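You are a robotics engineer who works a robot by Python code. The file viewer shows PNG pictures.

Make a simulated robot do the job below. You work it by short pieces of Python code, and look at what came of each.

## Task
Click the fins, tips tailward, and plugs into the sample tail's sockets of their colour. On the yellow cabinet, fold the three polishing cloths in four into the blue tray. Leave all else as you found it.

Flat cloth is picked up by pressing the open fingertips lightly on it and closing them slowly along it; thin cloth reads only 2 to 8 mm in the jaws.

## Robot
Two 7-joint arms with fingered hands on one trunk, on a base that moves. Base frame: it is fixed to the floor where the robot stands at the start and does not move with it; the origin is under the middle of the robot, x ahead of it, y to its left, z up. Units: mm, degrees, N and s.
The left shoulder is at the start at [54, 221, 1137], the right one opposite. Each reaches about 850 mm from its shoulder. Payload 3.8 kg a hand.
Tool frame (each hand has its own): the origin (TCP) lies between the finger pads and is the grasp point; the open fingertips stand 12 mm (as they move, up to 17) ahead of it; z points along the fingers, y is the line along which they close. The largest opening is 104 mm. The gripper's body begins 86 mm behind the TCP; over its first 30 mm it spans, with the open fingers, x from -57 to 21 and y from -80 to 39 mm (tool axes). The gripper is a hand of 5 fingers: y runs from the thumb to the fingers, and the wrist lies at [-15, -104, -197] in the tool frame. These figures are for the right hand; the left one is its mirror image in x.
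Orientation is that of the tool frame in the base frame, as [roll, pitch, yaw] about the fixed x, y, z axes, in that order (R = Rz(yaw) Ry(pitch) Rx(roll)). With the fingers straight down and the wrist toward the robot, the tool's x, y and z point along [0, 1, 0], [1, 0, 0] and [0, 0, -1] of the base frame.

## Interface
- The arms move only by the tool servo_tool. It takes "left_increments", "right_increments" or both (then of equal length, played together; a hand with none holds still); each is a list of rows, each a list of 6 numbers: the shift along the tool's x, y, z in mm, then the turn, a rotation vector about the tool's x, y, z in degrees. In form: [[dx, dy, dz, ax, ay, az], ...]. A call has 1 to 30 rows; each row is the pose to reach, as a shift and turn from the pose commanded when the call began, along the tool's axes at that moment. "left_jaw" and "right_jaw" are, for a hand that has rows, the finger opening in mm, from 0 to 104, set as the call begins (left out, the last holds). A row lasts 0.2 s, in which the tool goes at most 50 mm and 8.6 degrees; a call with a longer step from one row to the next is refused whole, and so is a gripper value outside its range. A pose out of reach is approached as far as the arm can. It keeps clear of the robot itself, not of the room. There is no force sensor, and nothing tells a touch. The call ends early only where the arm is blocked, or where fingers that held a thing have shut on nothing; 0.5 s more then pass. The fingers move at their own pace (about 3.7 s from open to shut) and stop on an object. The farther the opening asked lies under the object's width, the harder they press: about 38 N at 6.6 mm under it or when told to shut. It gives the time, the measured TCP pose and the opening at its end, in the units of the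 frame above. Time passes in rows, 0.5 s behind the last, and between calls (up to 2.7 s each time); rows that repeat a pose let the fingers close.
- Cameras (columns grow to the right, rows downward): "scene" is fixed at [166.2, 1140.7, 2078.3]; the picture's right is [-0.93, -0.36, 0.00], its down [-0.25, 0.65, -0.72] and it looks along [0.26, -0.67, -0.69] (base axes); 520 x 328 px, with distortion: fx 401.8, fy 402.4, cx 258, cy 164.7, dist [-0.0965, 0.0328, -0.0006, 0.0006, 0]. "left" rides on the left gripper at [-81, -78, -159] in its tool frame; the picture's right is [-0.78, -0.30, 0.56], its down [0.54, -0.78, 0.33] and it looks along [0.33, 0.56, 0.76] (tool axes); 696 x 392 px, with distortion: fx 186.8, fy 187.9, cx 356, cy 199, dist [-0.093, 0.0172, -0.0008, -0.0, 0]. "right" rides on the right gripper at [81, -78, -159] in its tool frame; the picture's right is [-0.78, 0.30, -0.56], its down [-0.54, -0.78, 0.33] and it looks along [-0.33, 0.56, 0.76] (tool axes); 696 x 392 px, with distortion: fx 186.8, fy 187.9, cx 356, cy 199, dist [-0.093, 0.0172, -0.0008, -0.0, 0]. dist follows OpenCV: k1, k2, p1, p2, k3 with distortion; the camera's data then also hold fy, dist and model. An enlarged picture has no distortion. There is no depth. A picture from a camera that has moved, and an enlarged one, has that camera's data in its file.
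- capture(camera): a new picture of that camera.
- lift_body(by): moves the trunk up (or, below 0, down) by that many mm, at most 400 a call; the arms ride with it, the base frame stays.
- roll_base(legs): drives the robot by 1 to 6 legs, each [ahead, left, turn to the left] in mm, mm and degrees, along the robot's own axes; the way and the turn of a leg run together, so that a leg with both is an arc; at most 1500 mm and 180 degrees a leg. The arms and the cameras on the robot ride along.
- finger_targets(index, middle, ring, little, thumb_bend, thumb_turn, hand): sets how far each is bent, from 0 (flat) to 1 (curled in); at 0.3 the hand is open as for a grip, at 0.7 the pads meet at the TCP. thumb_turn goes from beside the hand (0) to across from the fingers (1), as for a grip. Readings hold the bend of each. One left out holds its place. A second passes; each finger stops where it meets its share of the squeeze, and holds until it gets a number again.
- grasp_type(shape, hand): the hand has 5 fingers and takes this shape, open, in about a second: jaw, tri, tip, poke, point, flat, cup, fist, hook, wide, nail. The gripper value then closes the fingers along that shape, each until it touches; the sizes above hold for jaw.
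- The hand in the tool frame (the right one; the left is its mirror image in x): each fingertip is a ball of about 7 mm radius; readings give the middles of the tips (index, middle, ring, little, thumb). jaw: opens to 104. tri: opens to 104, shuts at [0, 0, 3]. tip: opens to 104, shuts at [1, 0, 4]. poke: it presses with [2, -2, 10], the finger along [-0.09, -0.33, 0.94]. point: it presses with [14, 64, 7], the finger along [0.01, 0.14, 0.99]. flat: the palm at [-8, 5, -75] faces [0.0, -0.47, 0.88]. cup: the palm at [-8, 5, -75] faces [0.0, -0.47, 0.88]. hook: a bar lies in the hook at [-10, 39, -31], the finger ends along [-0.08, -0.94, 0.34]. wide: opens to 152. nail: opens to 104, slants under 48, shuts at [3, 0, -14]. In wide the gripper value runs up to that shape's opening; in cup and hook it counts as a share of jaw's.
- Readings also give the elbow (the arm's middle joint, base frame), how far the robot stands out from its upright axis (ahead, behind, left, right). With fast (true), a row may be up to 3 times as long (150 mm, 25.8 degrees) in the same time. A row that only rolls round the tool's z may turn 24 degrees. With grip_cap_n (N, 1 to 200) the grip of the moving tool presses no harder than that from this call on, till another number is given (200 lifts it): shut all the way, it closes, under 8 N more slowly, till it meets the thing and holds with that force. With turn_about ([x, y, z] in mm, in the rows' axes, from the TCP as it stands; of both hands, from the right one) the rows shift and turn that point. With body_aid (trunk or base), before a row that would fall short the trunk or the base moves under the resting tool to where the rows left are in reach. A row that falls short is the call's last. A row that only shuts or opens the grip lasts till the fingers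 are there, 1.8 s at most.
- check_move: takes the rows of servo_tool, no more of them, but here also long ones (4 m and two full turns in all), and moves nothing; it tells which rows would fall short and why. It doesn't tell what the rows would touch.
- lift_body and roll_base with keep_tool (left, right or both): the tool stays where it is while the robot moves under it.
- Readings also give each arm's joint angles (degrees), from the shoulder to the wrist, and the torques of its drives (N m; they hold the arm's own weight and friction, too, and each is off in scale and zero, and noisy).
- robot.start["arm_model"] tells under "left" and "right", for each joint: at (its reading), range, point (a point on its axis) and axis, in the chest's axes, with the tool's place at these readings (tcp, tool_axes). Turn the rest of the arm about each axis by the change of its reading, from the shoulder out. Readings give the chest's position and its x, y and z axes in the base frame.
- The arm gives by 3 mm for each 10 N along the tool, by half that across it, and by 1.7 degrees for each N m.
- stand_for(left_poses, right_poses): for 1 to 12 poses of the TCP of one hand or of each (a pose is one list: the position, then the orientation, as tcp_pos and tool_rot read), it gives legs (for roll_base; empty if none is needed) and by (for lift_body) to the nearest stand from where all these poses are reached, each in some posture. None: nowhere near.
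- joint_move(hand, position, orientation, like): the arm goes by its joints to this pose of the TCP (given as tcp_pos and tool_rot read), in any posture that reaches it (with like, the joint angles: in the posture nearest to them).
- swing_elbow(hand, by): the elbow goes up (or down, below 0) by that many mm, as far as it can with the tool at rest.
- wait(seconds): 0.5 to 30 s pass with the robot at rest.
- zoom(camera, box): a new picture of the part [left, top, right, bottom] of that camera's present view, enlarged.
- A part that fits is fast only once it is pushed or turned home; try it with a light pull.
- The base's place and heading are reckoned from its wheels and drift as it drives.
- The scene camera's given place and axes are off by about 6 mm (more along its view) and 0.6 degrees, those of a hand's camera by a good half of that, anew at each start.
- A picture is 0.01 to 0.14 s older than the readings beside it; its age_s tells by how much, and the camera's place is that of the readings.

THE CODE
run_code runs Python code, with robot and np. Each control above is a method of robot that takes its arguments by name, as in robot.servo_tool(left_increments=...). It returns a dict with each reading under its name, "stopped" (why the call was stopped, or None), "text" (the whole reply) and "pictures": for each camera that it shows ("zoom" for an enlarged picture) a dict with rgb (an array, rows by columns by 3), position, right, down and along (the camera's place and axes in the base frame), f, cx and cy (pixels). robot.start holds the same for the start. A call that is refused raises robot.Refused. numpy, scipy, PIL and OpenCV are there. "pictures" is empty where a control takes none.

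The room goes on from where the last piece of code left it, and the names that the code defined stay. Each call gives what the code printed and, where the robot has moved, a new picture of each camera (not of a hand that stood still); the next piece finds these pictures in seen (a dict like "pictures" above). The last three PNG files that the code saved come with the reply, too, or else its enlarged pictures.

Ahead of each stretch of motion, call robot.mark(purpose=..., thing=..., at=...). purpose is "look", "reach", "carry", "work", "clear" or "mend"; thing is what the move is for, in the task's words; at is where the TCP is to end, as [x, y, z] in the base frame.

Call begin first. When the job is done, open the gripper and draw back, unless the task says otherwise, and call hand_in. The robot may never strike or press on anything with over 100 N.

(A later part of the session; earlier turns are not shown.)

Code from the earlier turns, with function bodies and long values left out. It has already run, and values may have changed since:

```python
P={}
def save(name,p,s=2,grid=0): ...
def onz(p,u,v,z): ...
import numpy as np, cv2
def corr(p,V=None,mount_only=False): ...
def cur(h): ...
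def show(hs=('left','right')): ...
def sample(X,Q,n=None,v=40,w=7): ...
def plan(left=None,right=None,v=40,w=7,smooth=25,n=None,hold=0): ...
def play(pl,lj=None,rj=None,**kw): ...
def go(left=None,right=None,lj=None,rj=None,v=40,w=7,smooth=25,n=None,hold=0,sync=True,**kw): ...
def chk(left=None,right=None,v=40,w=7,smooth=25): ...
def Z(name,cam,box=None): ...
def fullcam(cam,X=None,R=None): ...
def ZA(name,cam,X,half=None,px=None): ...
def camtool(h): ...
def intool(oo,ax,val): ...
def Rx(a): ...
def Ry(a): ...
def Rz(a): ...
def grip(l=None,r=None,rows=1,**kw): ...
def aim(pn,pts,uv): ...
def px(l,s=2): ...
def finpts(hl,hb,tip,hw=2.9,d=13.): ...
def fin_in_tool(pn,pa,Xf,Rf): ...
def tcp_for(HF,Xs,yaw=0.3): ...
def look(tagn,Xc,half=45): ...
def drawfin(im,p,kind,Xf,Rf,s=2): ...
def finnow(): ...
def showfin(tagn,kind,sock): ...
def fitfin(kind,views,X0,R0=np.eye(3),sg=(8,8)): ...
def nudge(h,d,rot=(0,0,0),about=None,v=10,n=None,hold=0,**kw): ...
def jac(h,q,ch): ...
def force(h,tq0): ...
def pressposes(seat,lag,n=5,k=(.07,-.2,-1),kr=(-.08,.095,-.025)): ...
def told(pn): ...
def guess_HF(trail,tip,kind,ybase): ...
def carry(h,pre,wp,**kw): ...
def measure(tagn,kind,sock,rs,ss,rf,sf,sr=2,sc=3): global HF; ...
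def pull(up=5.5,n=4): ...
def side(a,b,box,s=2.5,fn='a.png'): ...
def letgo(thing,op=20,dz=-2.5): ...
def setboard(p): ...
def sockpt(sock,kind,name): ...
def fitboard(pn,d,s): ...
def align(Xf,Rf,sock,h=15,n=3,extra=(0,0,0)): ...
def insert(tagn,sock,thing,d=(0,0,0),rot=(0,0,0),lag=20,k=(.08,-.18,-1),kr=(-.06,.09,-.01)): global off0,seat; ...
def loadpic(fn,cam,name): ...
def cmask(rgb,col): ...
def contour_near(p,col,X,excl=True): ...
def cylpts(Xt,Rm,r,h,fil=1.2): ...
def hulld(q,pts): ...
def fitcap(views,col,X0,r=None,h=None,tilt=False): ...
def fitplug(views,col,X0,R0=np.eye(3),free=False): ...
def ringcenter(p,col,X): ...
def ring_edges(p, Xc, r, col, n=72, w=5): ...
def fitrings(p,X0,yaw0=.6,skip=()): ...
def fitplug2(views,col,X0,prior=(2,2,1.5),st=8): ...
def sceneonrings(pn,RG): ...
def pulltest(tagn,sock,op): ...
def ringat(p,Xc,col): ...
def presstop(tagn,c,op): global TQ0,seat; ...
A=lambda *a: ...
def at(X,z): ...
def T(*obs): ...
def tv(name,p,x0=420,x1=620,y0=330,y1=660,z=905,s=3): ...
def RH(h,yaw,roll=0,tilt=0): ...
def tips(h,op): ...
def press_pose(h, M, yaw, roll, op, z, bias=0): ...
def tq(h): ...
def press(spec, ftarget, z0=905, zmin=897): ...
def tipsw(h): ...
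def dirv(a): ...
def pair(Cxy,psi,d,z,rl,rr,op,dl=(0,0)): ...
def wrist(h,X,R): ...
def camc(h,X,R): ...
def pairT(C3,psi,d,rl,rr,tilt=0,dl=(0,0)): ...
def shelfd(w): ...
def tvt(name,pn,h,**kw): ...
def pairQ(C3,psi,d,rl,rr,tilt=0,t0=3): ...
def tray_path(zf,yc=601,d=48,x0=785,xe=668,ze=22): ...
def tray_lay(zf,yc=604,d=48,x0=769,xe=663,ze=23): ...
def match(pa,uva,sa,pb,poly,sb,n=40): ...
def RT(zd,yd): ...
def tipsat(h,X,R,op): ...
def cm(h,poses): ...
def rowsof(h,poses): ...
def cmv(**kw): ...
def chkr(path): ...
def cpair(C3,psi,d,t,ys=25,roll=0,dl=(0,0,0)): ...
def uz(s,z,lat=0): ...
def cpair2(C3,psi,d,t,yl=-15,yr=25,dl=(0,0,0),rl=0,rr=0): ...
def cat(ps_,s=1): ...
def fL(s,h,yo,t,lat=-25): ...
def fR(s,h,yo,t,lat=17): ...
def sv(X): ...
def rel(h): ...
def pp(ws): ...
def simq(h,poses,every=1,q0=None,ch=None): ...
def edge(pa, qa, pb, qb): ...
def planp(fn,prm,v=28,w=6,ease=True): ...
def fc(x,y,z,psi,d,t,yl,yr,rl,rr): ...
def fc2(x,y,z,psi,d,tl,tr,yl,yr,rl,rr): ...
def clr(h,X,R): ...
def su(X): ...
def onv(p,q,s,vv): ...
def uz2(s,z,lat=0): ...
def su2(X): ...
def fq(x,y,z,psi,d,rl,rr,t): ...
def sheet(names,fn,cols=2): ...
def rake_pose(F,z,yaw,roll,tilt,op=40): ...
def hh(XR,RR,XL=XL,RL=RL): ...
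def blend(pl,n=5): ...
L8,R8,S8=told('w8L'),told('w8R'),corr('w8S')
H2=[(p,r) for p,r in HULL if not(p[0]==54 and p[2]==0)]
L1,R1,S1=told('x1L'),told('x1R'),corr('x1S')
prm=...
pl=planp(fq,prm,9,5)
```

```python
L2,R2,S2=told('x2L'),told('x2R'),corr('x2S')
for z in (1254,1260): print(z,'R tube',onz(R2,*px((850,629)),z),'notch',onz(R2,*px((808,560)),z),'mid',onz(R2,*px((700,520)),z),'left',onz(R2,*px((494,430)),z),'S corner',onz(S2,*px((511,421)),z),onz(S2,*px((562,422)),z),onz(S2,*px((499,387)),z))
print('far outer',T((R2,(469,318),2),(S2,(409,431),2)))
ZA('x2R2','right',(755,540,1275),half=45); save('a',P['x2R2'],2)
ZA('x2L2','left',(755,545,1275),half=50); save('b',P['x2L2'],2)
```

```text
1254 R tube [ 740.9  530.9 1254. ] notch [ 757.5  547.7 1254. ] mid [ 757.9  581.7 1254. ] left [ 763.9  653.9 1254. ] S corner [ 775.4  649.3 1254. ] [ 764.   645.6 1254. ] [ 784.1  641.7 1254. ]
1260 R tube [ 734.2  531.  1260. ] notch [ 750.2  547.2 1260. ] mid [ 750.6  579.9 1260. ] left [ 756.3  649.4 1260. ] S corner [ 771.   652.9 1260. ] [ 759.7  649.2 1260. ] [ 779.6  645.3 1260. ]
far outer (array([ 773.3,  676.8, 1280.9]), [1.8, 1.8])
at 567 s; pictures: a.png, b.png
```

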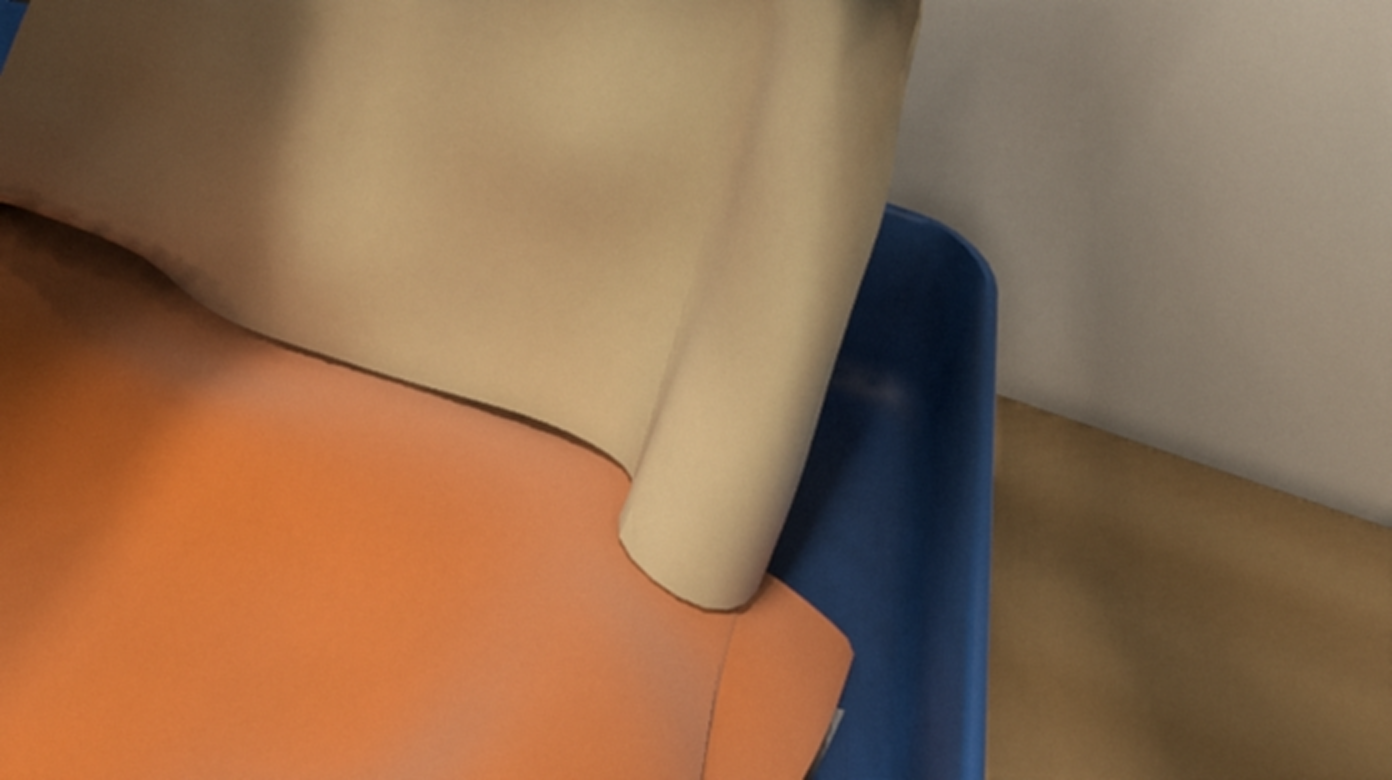

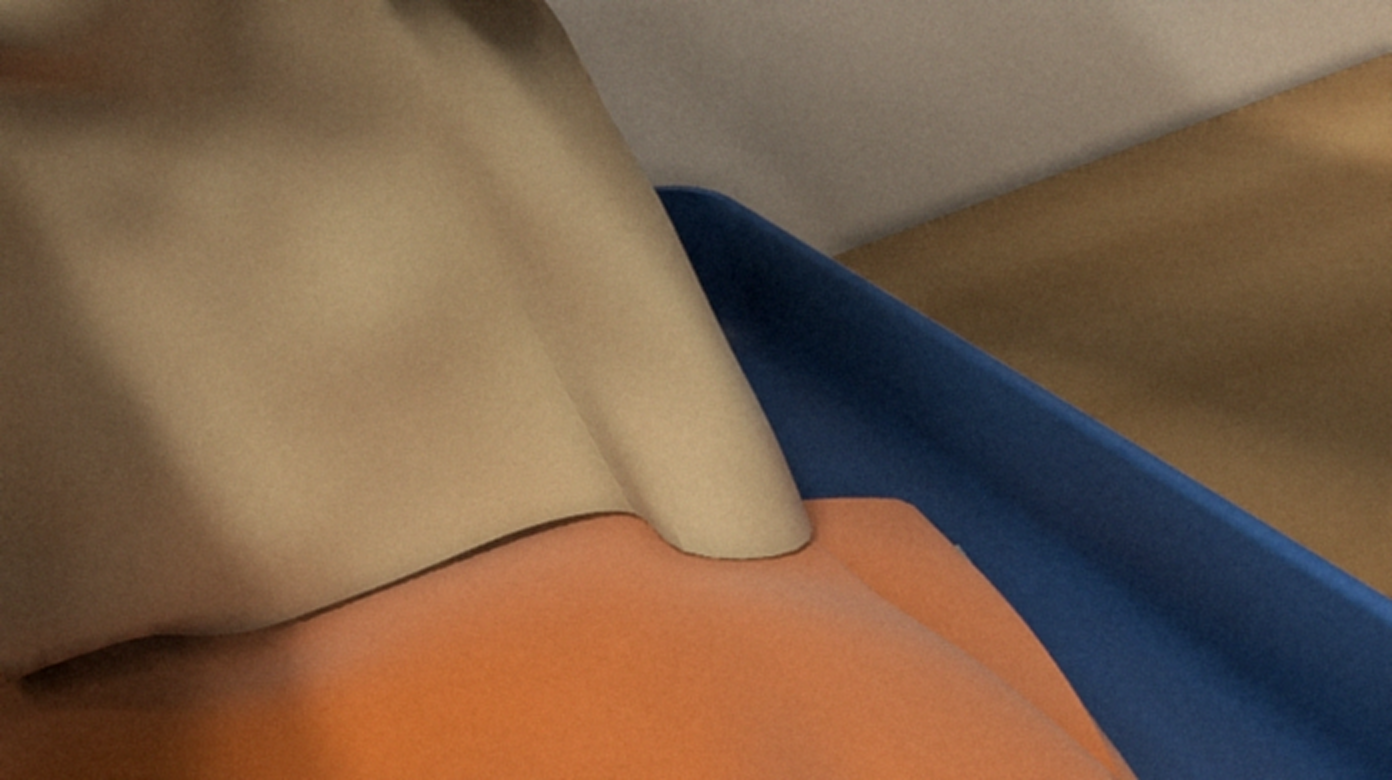

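```python
def prof(L,R,lp,rp):
    rp=np.array(rp,float);s=np.linspace(0,len(rp)-1,400);rr=np.c_[np.interp(s,range(len(rp)),rp[:,0]),np.interp(s,range(len(rp)),rp[:,1])]
    out=[]
    for uv in lp:
        best=min(((T((L,uv,2),(R,tuple(q),2))) for q in rr[::2]),key=lambda t:t[1][0]);out.append(best[0].tolist()+[best[1][0]])
    return out
print('thumb',T((L2,(700,118),2),(R2,(920,196),2)),tipsw('right')[2])
print('orange corner',T((L2,(1003,476),2),(R2,(916,650),2)))
for o in prof(L2,R2,[(765,128),(790,175),(818,217),(850,268),(880,325),(915,400),(940,455),(953,490)],[(962,245),(950,295),(946,345),(935,410),(920,475),(903,535),(885,590),(874,618)]): print(o)
print('hanging free')
print('thumb',T((L1,(662,176),2),(R1,(932,256),2)))
for o in prof(L1,R1,[(716,185),(745,240),(775,295),(810,360),(850,435),(885,495),(912,545)],[(963,300),(955,345),(942,400),(925,465),(905,530),(885,595),(858,675)]): print(o)
```

```text
thumb (array([ 776.4,  546.7, 1360.8]), [0.2, 0.2]) [ 751.8  544.2 1366.9]
orange corner (array([ 794.6,  505.9, 1207.7]), [0.5, 0.5])
[780.5, 529.6, 1348.8, 0.2]
[781.3, 528.8, 1332.0, 0.0]
[785.4, 525.5, 1314.7, 0.0]
[786.4, 523.3, 1295.3, 0.1]
[789.0, 521.8, 1272.9, 0.0]
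[791.9, 521.2, 1243.9, 0.0]
[791.1, 522.0, 1224.7, 0.0]
[793.3, 522.6, 1212.1, 1.3]
hanging free
thumb (array([ 819.2,  545.9, 1398.1]), [0.2, 0.2])
[819.4, 529.7, 1386.0, 0.9]
[825.9, 527.5, 1361.5, 0.1]
[826.9, 526.6, 1337.7, 0.1]
[825.3, 526.5, 1310.9, 0.1]
[820.7, 527.5, 1283.2, 0.0]
[812.9, 528.6, 1265.5, 0.2]
[808.7, 529.7, 1251.0, 0.6]
at 567 s; pictures: none, as the robot has not moved
```

```python
prm=[(753,588,1374,0,46.7,14,30,53),(740,588,1366,0,46.7,14,30,47),(724,588,1352,0,46.7,14,30,39),(711,588,1336,0,46.7,14,30,32)]
pl=planp(fq,prm,10,4.5);print(len(pl['left']))
r=play(pl);show()
ZA('x3R','right',(735,590,1285),half=105); save('a',P['x3R'],2,grid=50)
ZA('x3L','left',(735,590,1285),half=105); save('b',P['x3L'],2,grid=50)
ZA('x3S','scene',(745,610,1270),half=90); save('c',P['x3S'],2,grid=50)
```

```text
8
t 569.2 stopped None base [39.0, 495.0, 0.3] chest [9.0, 496.0, 1379.6] [1.0, 0.0056, -0.0006]
left [711.6, 635.5, 1336.4] [144.4, 11.9, 82.9] open 0.0 tri q [50.7, 16.7, -19.5, 92.1, 19.2, -62.5, 25.4] elb [282.9, 793.8, 1221.9] 
   cmd-meas [-0.6 -0.8 -0.4] [ 0.  -0.2 -0.4] tq [15.68, 0.91, 3.68, 5.22, -0.52, 0.9, 0.03]
right [712.1, 541.7, 1336.9] [141.2, -25.2, 107.2] open 0.0 tri q [61.3, 12.0, -42.3, 82.0, 19.7, -49.0, 52.8] elb [314.9, 235.0, 1259.9] 
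   cmd-meas [-1.1 -0.4 -0.9] [-0.1 -0.  -0.2] tq [21.88, -0.21, 5.78, 4.45, -0.18, 0.95, -0.04]
at 569 s; pictures: scene, right, left, a.png, b.png, c.png
```

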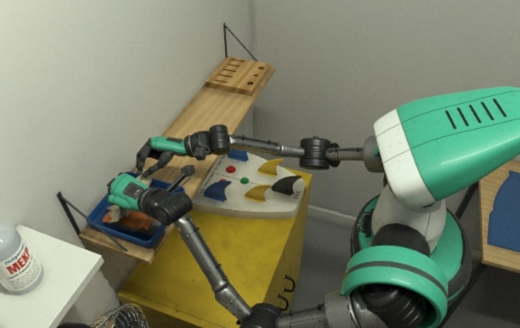

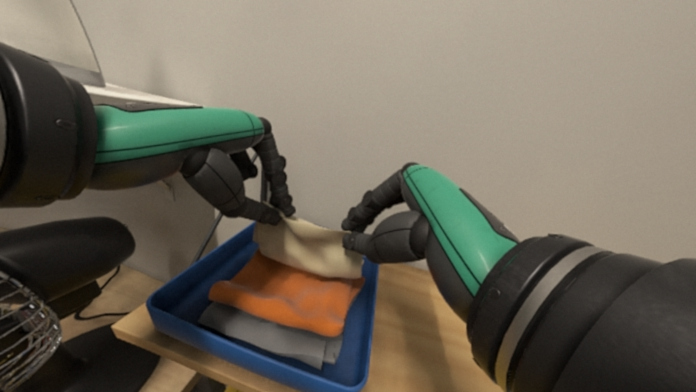

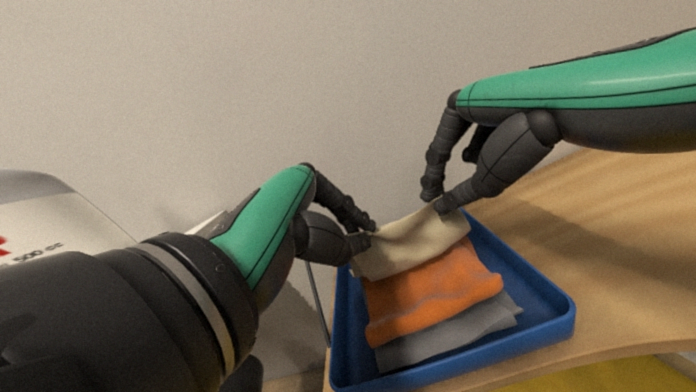

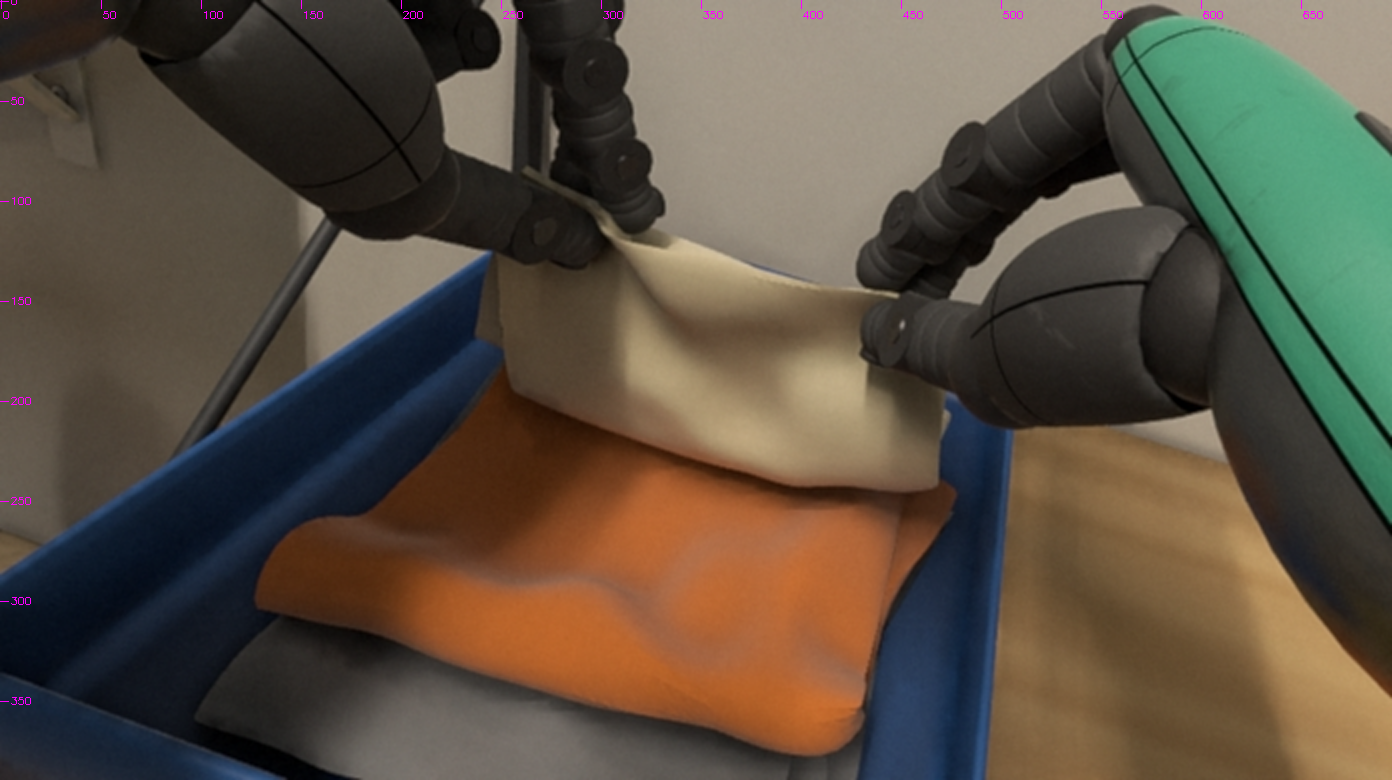

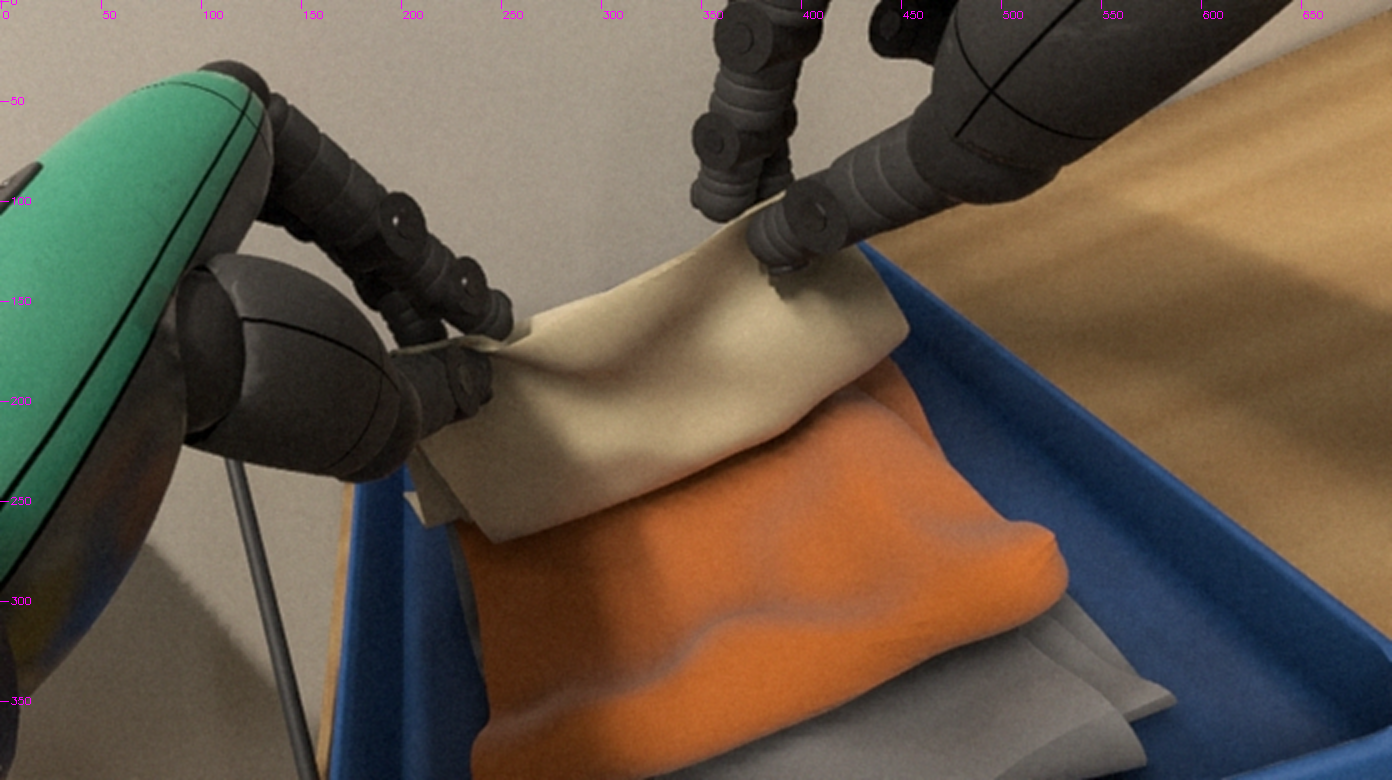

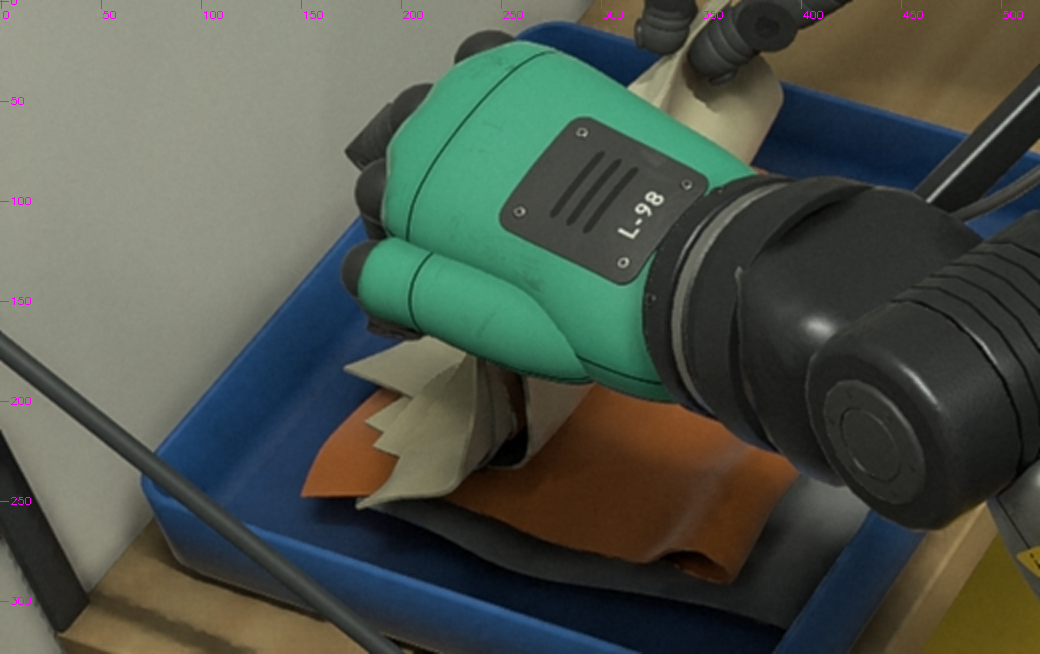

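```python
L3,R3,S3=told('x3L'),told('x3R'),corr('x3S')
for z in (1255,1262): print(z,[onz(S3,*px(uv),z).tolist() for uv in((344,369),(366,420),(375,446),(357,507),(520,466),(302,497),(725,583))])
print(T((L3,(404,493),2),(S3,(357,507),2)),T((L3,(497,542),2),(S3,(522,464),2)))
print('orange loop top',T((R3,(300,520),2),(S3,(690,548),2)),'front corner',T((R3,(258,608),2),(S3,(725,583),2)))
for z in (1262,1268,1274): print(z,[onz(R3,*px(uv),z).tolist() for uv in((560,640),(830,730),(300,570))])
```

```text
1255 [[795.5, 632.5, 1255.0], [778.3, 646.2, 1255.0], [770.2, 653.3, 1255.0], [762.1, 673.3, 1255.0], [727.5, 645.6, 1255.0], [778.7, 675.6, 1255.0], [651.7, 661.3, 1255.0]]
1262 [[790.2, 636.8, 1262.0], [773.1, 650.4, 1262.0], [765.1, 657.5, 1262.0], [757.0, 677.3, 1262.0], [722.8, 649.8, 1262.0], [773.5, 679.5, 1262.0], [647.5, 665.4, 1262.0]]
(array([ 747.9,  683.8, 1270.4]), [2.7, 2.7]) (array([ 715.9,  653.9, 1267.4]), [2.7, 2.7])
orange loop top (array([ 660.1,  661. , 1266.5]), [0.0, 0.0]) front corner (array([ 650.4,  660.8, 1253.1]), [2.1, 2.1])
1262 [[657.2, 594.3, 1262.0], [658.2, 531.9, 1262.0], [652.9, 654.0, 1262.0]]
1268 [[653.5, 592.3, 1268.0], [654.5, 532.0, 1268.0], [649.4, 649.9, 1268.0]]
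1274 [[649.8, 590.2, 1274.0], [650.8, 532.1, 1274.0], [645.9, 645.9, 1274.0]]
at 569 s; pictures: none, as the robot has not moved
```

```python
prm=[(711,588,1336,0,46.7,14,30,32),(728,586,1358,-7,46.7,14,30,38),(750,584,1365,-15,46.7,14,30,43),(751,584,1349,-16,46.7,14,30,42),(741,585,1337,-16,46.7,14,30,38)]
pl=planp(fq,prm,12,4.5);txt=cmv(**pl);print(len(pl['left']),txt[:50])
simq('right',pl['right'],3);simq('left',pl['left'],3)
for h in ('left','right'):
    print(h,'xmax',max(round(max((X+R@A((1 if h=='left' else -1)*p[0],p[1],p[2]))[0]+r for p,r in H2)) for X,R in pl[h]))
if txt.startswith('every'):
    robot.mark(purpose='work',thing='cream polishing cloth: bring the upper corners over the lower ones',at=[754,630,1337])
    r=play(pl);show()
    ZA('x4R','right',(755,600,1290),half=105); save('a',P['x4R'],2,grid=50)
    ZA('x4L','left',(755,600,1290),half=105); save('b',P['x4L'],2,grid=50)
    ZA('x4S','scene',(765,630,1270),half=70); save('c',P['x4S'],2,grid=50)
```

```text
10 every row is in reach
left fingertips at the last 
r [ 712.  541. 1339.] [ 61.  12. -42.  83.  18. -49.  54.] 0.0 elb [ 314.  236. 1258.] wr [ 529.  435. 1411.]
r [ 724.  539. 1359.] [ 61.   8. -42.  82.   2. -50.  62.] 0.0 elb [ 315.  254. 1256.] wr [ 523.  458. 1411.]
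r [ 738.  539. 1357.] [ 60.   4. -43.  78. -13. -52.  70.] 0.0 elb [ 315.  277. 1253.] wr [ 525.  487. 1396.]
r [ 728.  540. 1337.] [ 59.   4. -43.  80. -10. -56.  69.] 0.0 elb [ 311.  276. 1245.] wr [ 518.  487. 1391.]
l [ 713.  634. 1339.] [ 51.  17. -19.  92.  20. -61.  24.] 0.0 elb [ 283.  795. 1223.] wr [ 520.  698. 1431.]
l [ 737.  632. 1359.] [ 54.  18. -19.  85.  32. -51.  13.] 0.0 elb [ 290.  799. 1236.] wr [ 544.  720. 1430.]
l [ 764.  629. 1357.] [ 57.  18. -19.  73.  50. -42.  -5.] 0.0 elb [ 299.  798. 1251.] wr [ 581.  744. 1414.]
l [ 754.  630. 1337.] [ 56.  19. -19.  74.  49. -46.  -3.] 0.0 elb [ 295.  803. 1248.] wr [ 576.  744. 1410.]
left xmax 797
right xmax 756
t 571.6 stopped None base [39.0, 495.0, 0.3] chest [8.8, 496.2, 1379.7] [1.0, 0.0056, -0.0005]
left [754.7, 630.9, 1337.4] [138.5, 11.2, 65.6] open 0.0 tri q [56.8, 19.0, -20.2, 74.1, 48.7, -46.1, -1.6] elb [296.0, 805.1, 1249.8] 
   cmd-meas [-0.8 -1.  -0.4] [ 0.1 -0.4 -0.3] tq [17.6, 1.37, 3.67, 5.1, 0.18, 0.87, 0.09]
right [728.3, 540.8, 1337.6] [134.8, -23.6, 93.9] open 0.0 tri q [58.6, 4.1, -42.9, 79.9, -10.2, -55.2, 69.3] elb [311.2, 276.1, 1245.9] 
   cmd-meas [-0.2 -0.7 -0.6] [-0.4  0.1 -0.3] tq [21.72, -1.05, 5.13, 5.11, -0.43, 0.66, -0.04]
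at 572 s; pictures: scene, right, left, a.png, b.png, c.png
```

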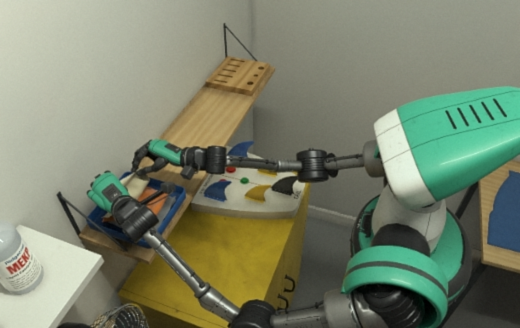

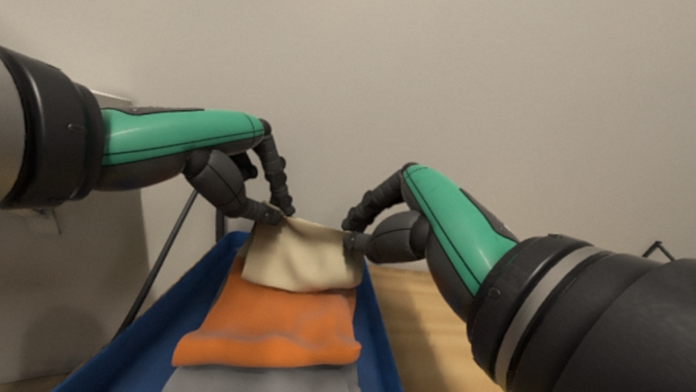

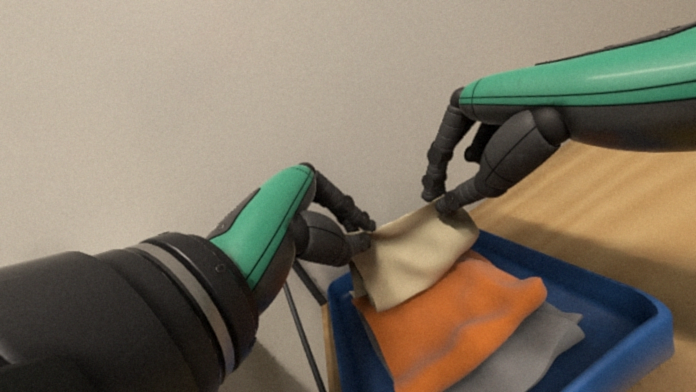

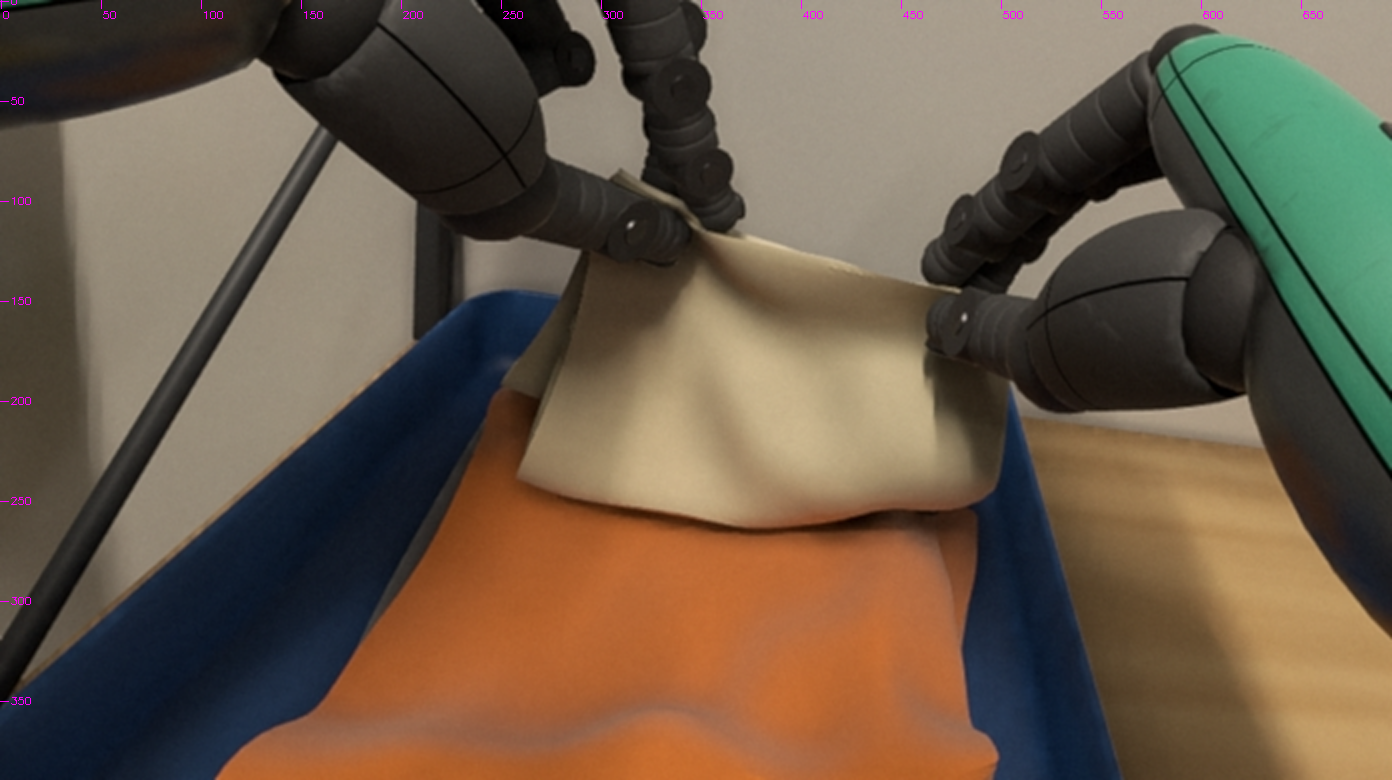

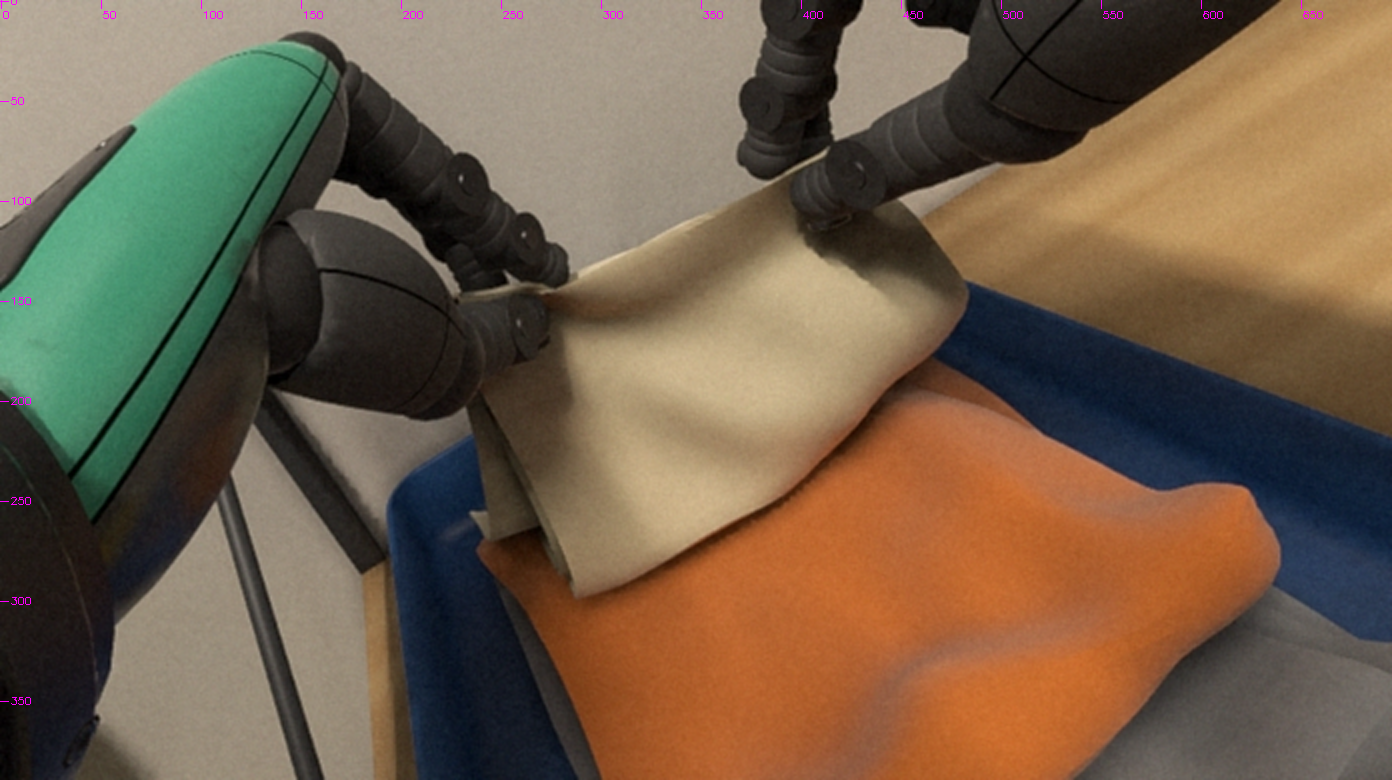

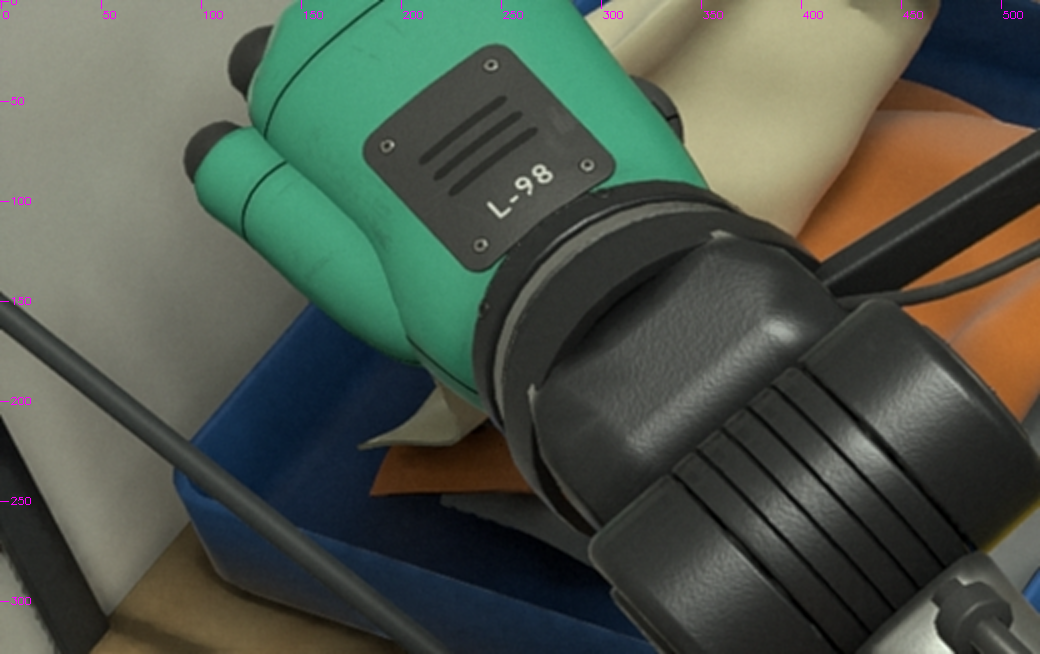

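```python
L4,R4,S4=told('x4L'),told('x4R'),corr('x4S')
print(T((L4,(470,512),2),(S4,(359,447),2)),onz(S4,*px((359,447)),1258))
prm=[(741,585,1337,-16,46.7,14,30,38),(722,586,1316,-15,46.7,14,30,29),(700,587,1296,-13,46.7,14,30,18),(682,587,1285,-12,46.7,14,30,10)]
pl=planp(fq,prm,12,4.5);txt=cmv(**pl);print(len(pl['left']),txt[:50])
simq('right',pl['right'],3);simq('left',pl['left'],3)
if txt.startswith('every'):
    robot.mark(purpose='carry',thing='cream polishing cloth, folded in four, into the blue tray',at=[682,587,1285])
    r=play(pl);show()
    ZA('x5R','right',(710,595,1270),half=105); save('a',P['x5R'],2,grid=50)
    ZA('x5L','left',(710,595,1270),half=105); save('b',P['x5L'],2,grid=50)
    ZA('x5S','scene',(735,600,1260),half=110); save('c',P['x5S'],2,grid=50)
```

```text
(array([ 776.3,  675.3, 1270.4]), [2.2, 2.2]) [ 788.1  666.4 1258. ]
9 every row is in reach
left fingertips at the last 
r [ 726.  540. 1334.] [ 58.   4. -43.  80.  -9. -56.  69.] 0.0 elb [ 311.  276. 1245.] wr [ 517.  487. 1392.]
r [ 706.  541. 1312.] [ 57.   4. -41.  83.  -0. -64.  66.] 0.0 elb [ 308.  274. 1241.] wr [ 511.  480. 1401.]
r [ 682.  541. 1291.] [ 57.   4. -37.  84.  11. -72.  62.] 0.0 elb [ 309.  275. 1242.] wr [ 512.  468. 1415.]
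r [ 672.  541. 1285.] [ 57.   3. -36.  84.  14. -76.  62.] 0.0 elb [ 309.  277. 1242.] wr [ 513.  464. 1421.]
l [ 751.  630. 1334.] [ 57.  19. -20.  75.  49. -47.  -1.] 0.0 elb [ 295.  806. 1249.] wr [ 575.  744. 1411.]
l [ 730.  631. 1312.] [ 57.  21. -22.  77.  45. -58.   6.] 0.0 elb [ 294.  811. 1252.] wr [ 567.  737. 1422.]
l [ 703.  633. 1291.] [ 59.  21. -24.  78.  44. -70.  13.] 0.0 elb [ 299.  812. 1262.] wr [ 563.  726. 1438.]
l [ 692.  633. 1285.] [ 60.  21. -25.  78.  44. -75.  15.] 0.0 elb [ 301.  811. 1266.] wr [ 563.  722. 1444.]
t 573.9 stopped None base [39.0, 495.0, 0.3] chest [9.0, 495.9, 1379.9] [1.0, 0.0056, -0.0006]
left [692.6, 633.0, 1285.7] [166.9, 13.5, 75.5] open 0.0 tri q [60.7, 20.8, -25.3, 77.5, 43.7, -75.4, 15.0] elb [302.0, 811.0, 1267.9] 
   cmd-meas [-0.9 -0.3 -0.7] [-0.3 -0.1  0.1] tq [16.53, 2.49, 4.32, 4.55, -0.13, 0.8, 0.03]
right [673.7, 541.6, 1285.8] [165.6, -29.5, 84.1] open 0.0 tri q [64.1, 10.7, -46.7, 83.5, 22.7, -72.6, 69.5] elb [319.9, 244.0, 1270.9] 
   cmd-meas [-1.4 -0.3 -0.8] [-0.  -0.1 -0.4] tq [21.32, -0.68, 6.15, 4.02, -0.33, 0.71, -0.06]
at 574 s; pictures: scene, right, left, a.png, b.png, c.png
```

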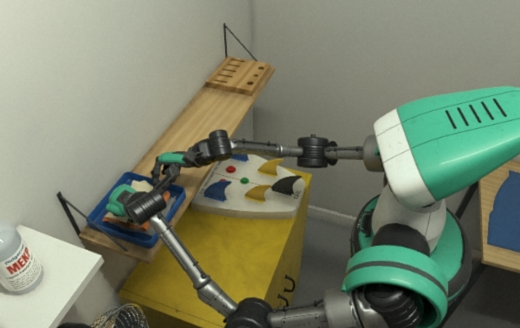

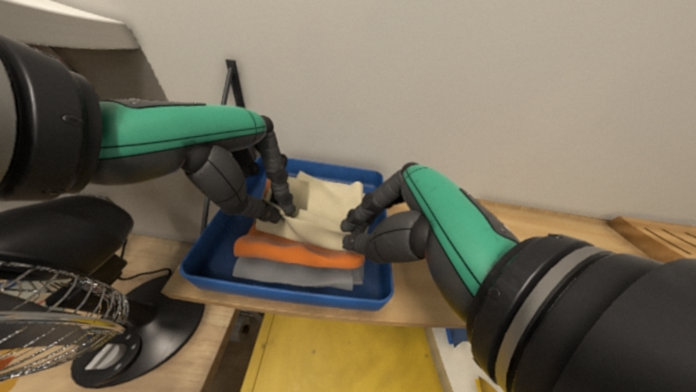

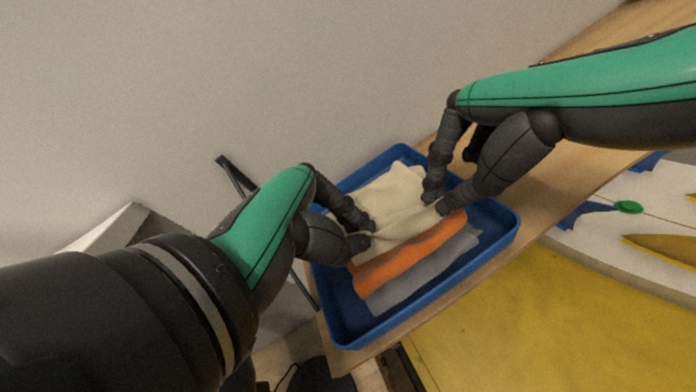

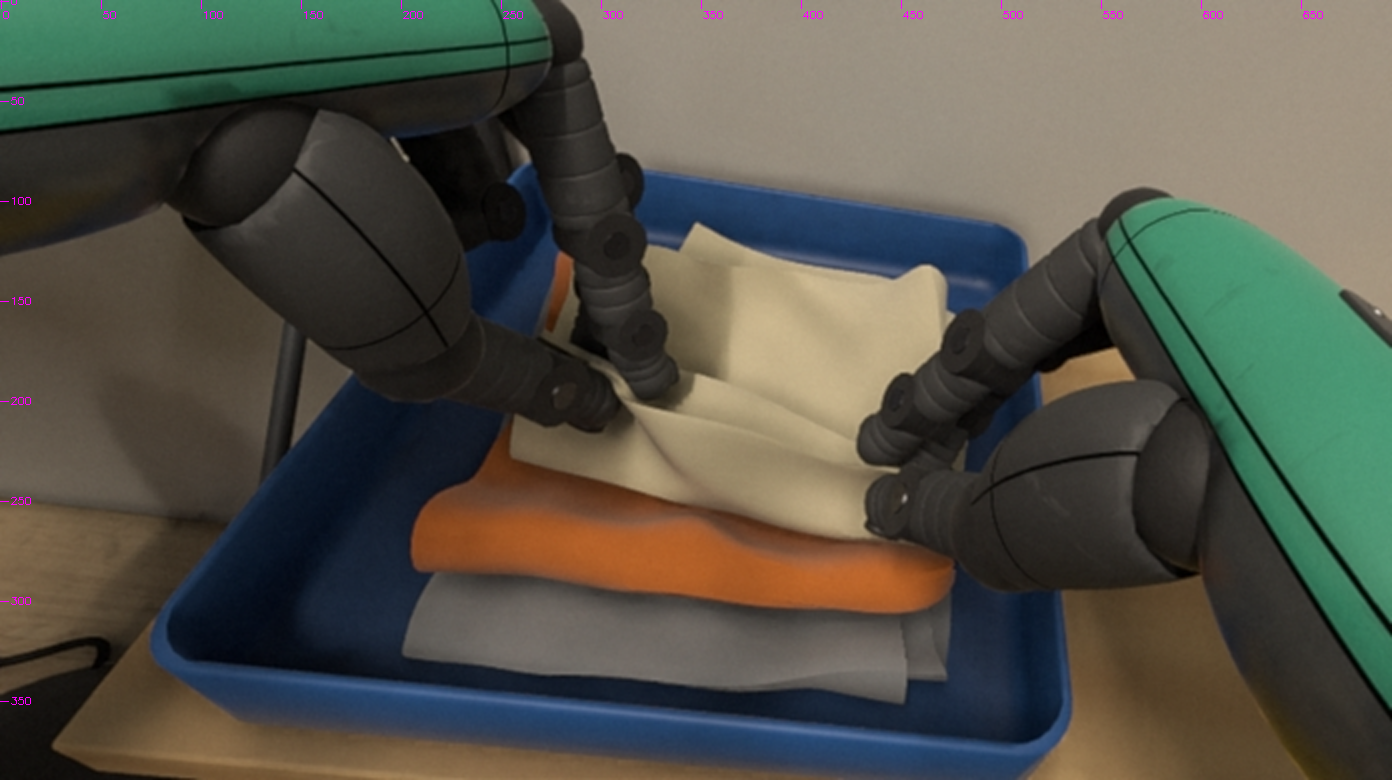

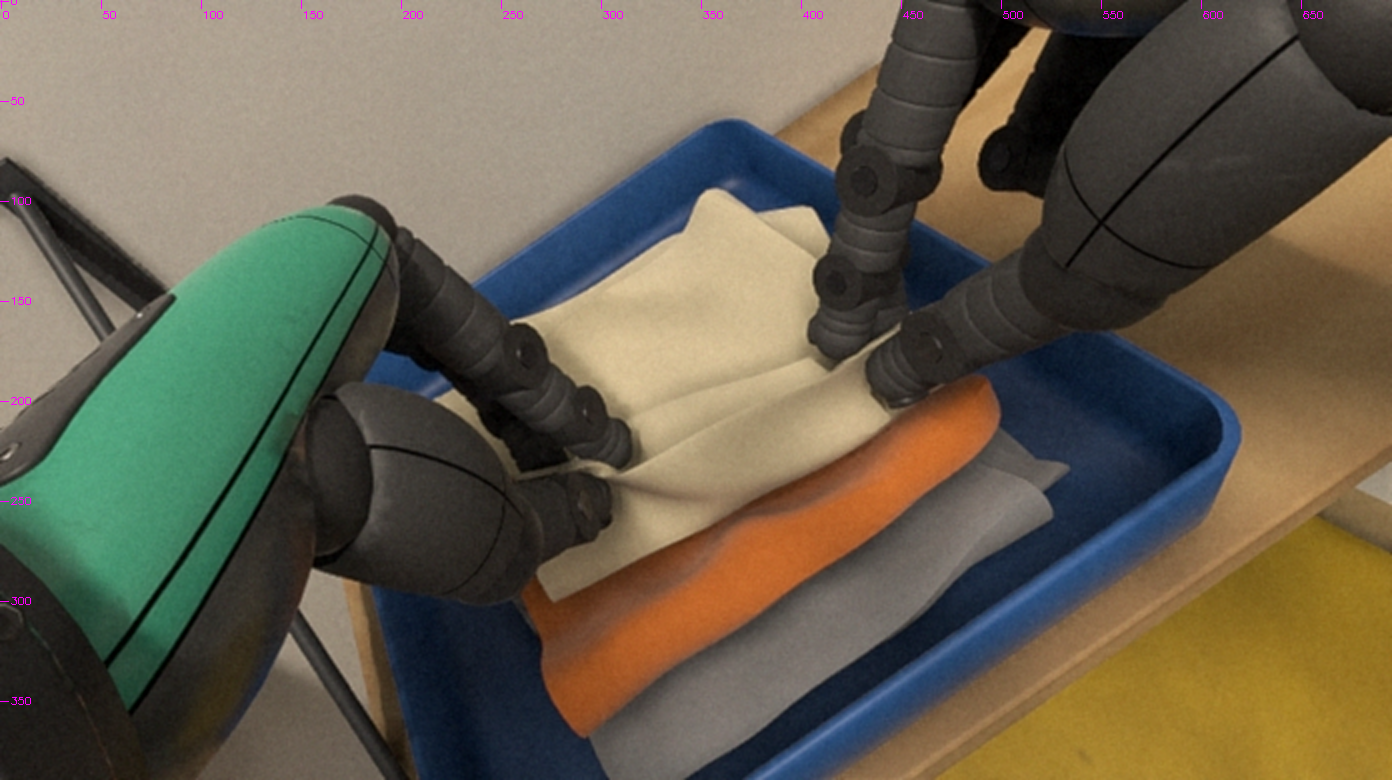

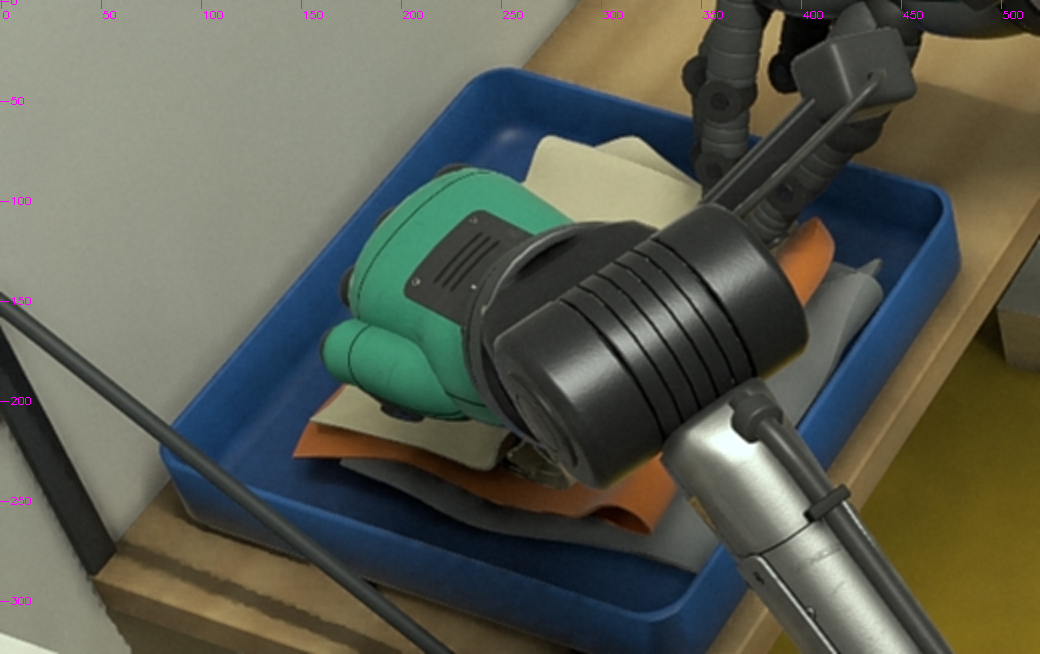

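```python
rows=[(679,587,1285,-12,46.7,14,30,11),(674,587,1285,-11.5,46.7,14,30,13),(670,587,1285,-11,46.7,14,30,14)]
pl={'left':[fq(*p)[0] for p in rows],'right':[fq(*p)[1] for p in rows]}
r=play(pl)
rows=[(x,587+(670-x)*0.19,z,-11+k,46.7+d,14,30,t) for x,z,k,d,t in((669,1286,0,0,14),(667,1287.5,0,0,14),(664,1289.5,0,0,14),(661,1292,0,0,14),(658,1295,0,0,14),(655,1300,0,0,14),(651,1314,1,0.5,14),(643,1336,3,2,15),(630,1358,5,4,16))]
pl={'left':[fq(*p)[0] for p in rows],'right':[fq(*p)[1] for p in rows]}
robot.mark(purpose='clear',thing='cream polishing cloth in the blue tray',at=[630,595,1358])
r=play(pl,lj=32,rj=32);show()
ZA('x6R','right',(715,595,1260),half=110); save('a',P['x6R'],2,grid=50)
ZA('x6L','left',(715,595,1260),half=110); save('b',P['x6L'],2,grid=50)
ZA('x6S','scene',(720,597,1255),half=120); save('c',P['x6S'],2,grid=50)
```

```text
t 578.0 stopped None base [39.0, 495.0, 0.3] chest [8.5, 496.0, 1379.7] [1.0, 0.0056, -0.0003]
left [635.6, 645.5, 1359.2] [160.8, 13.3, 80.3] open 32.6 tri q [58.4, 26.0, -21.6, 97.9, 39.6, -84.2, 27.7] elb [289.0, 837.1, 1263.0] 
   cmd-meas [-0.3 -0.5 -1.2] [-0.2 -0.2 -0.2] tq [15.24, 1.61, 4.05, 3.32, -0.31, 0.81, 0.06]
right [624.9, 544.5, 1359.1] [158.7, -29.1, 93.0] open 30.8 tri q [66.3, 14.0, -44.3, 96.4, 25.9, -78.2, 67.2] elb [323.0, 226.1, 1283.1] 
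   cmd-meas [-0.2 -0.3 -1.1] [-0.4 -0.   0. ] tq [20.39, -0.6, 6.24, 3.37, -0.4, 0.81, 0.02]
at 578 s; pictures: scene, right, left, a.png, b.png, c.png
```

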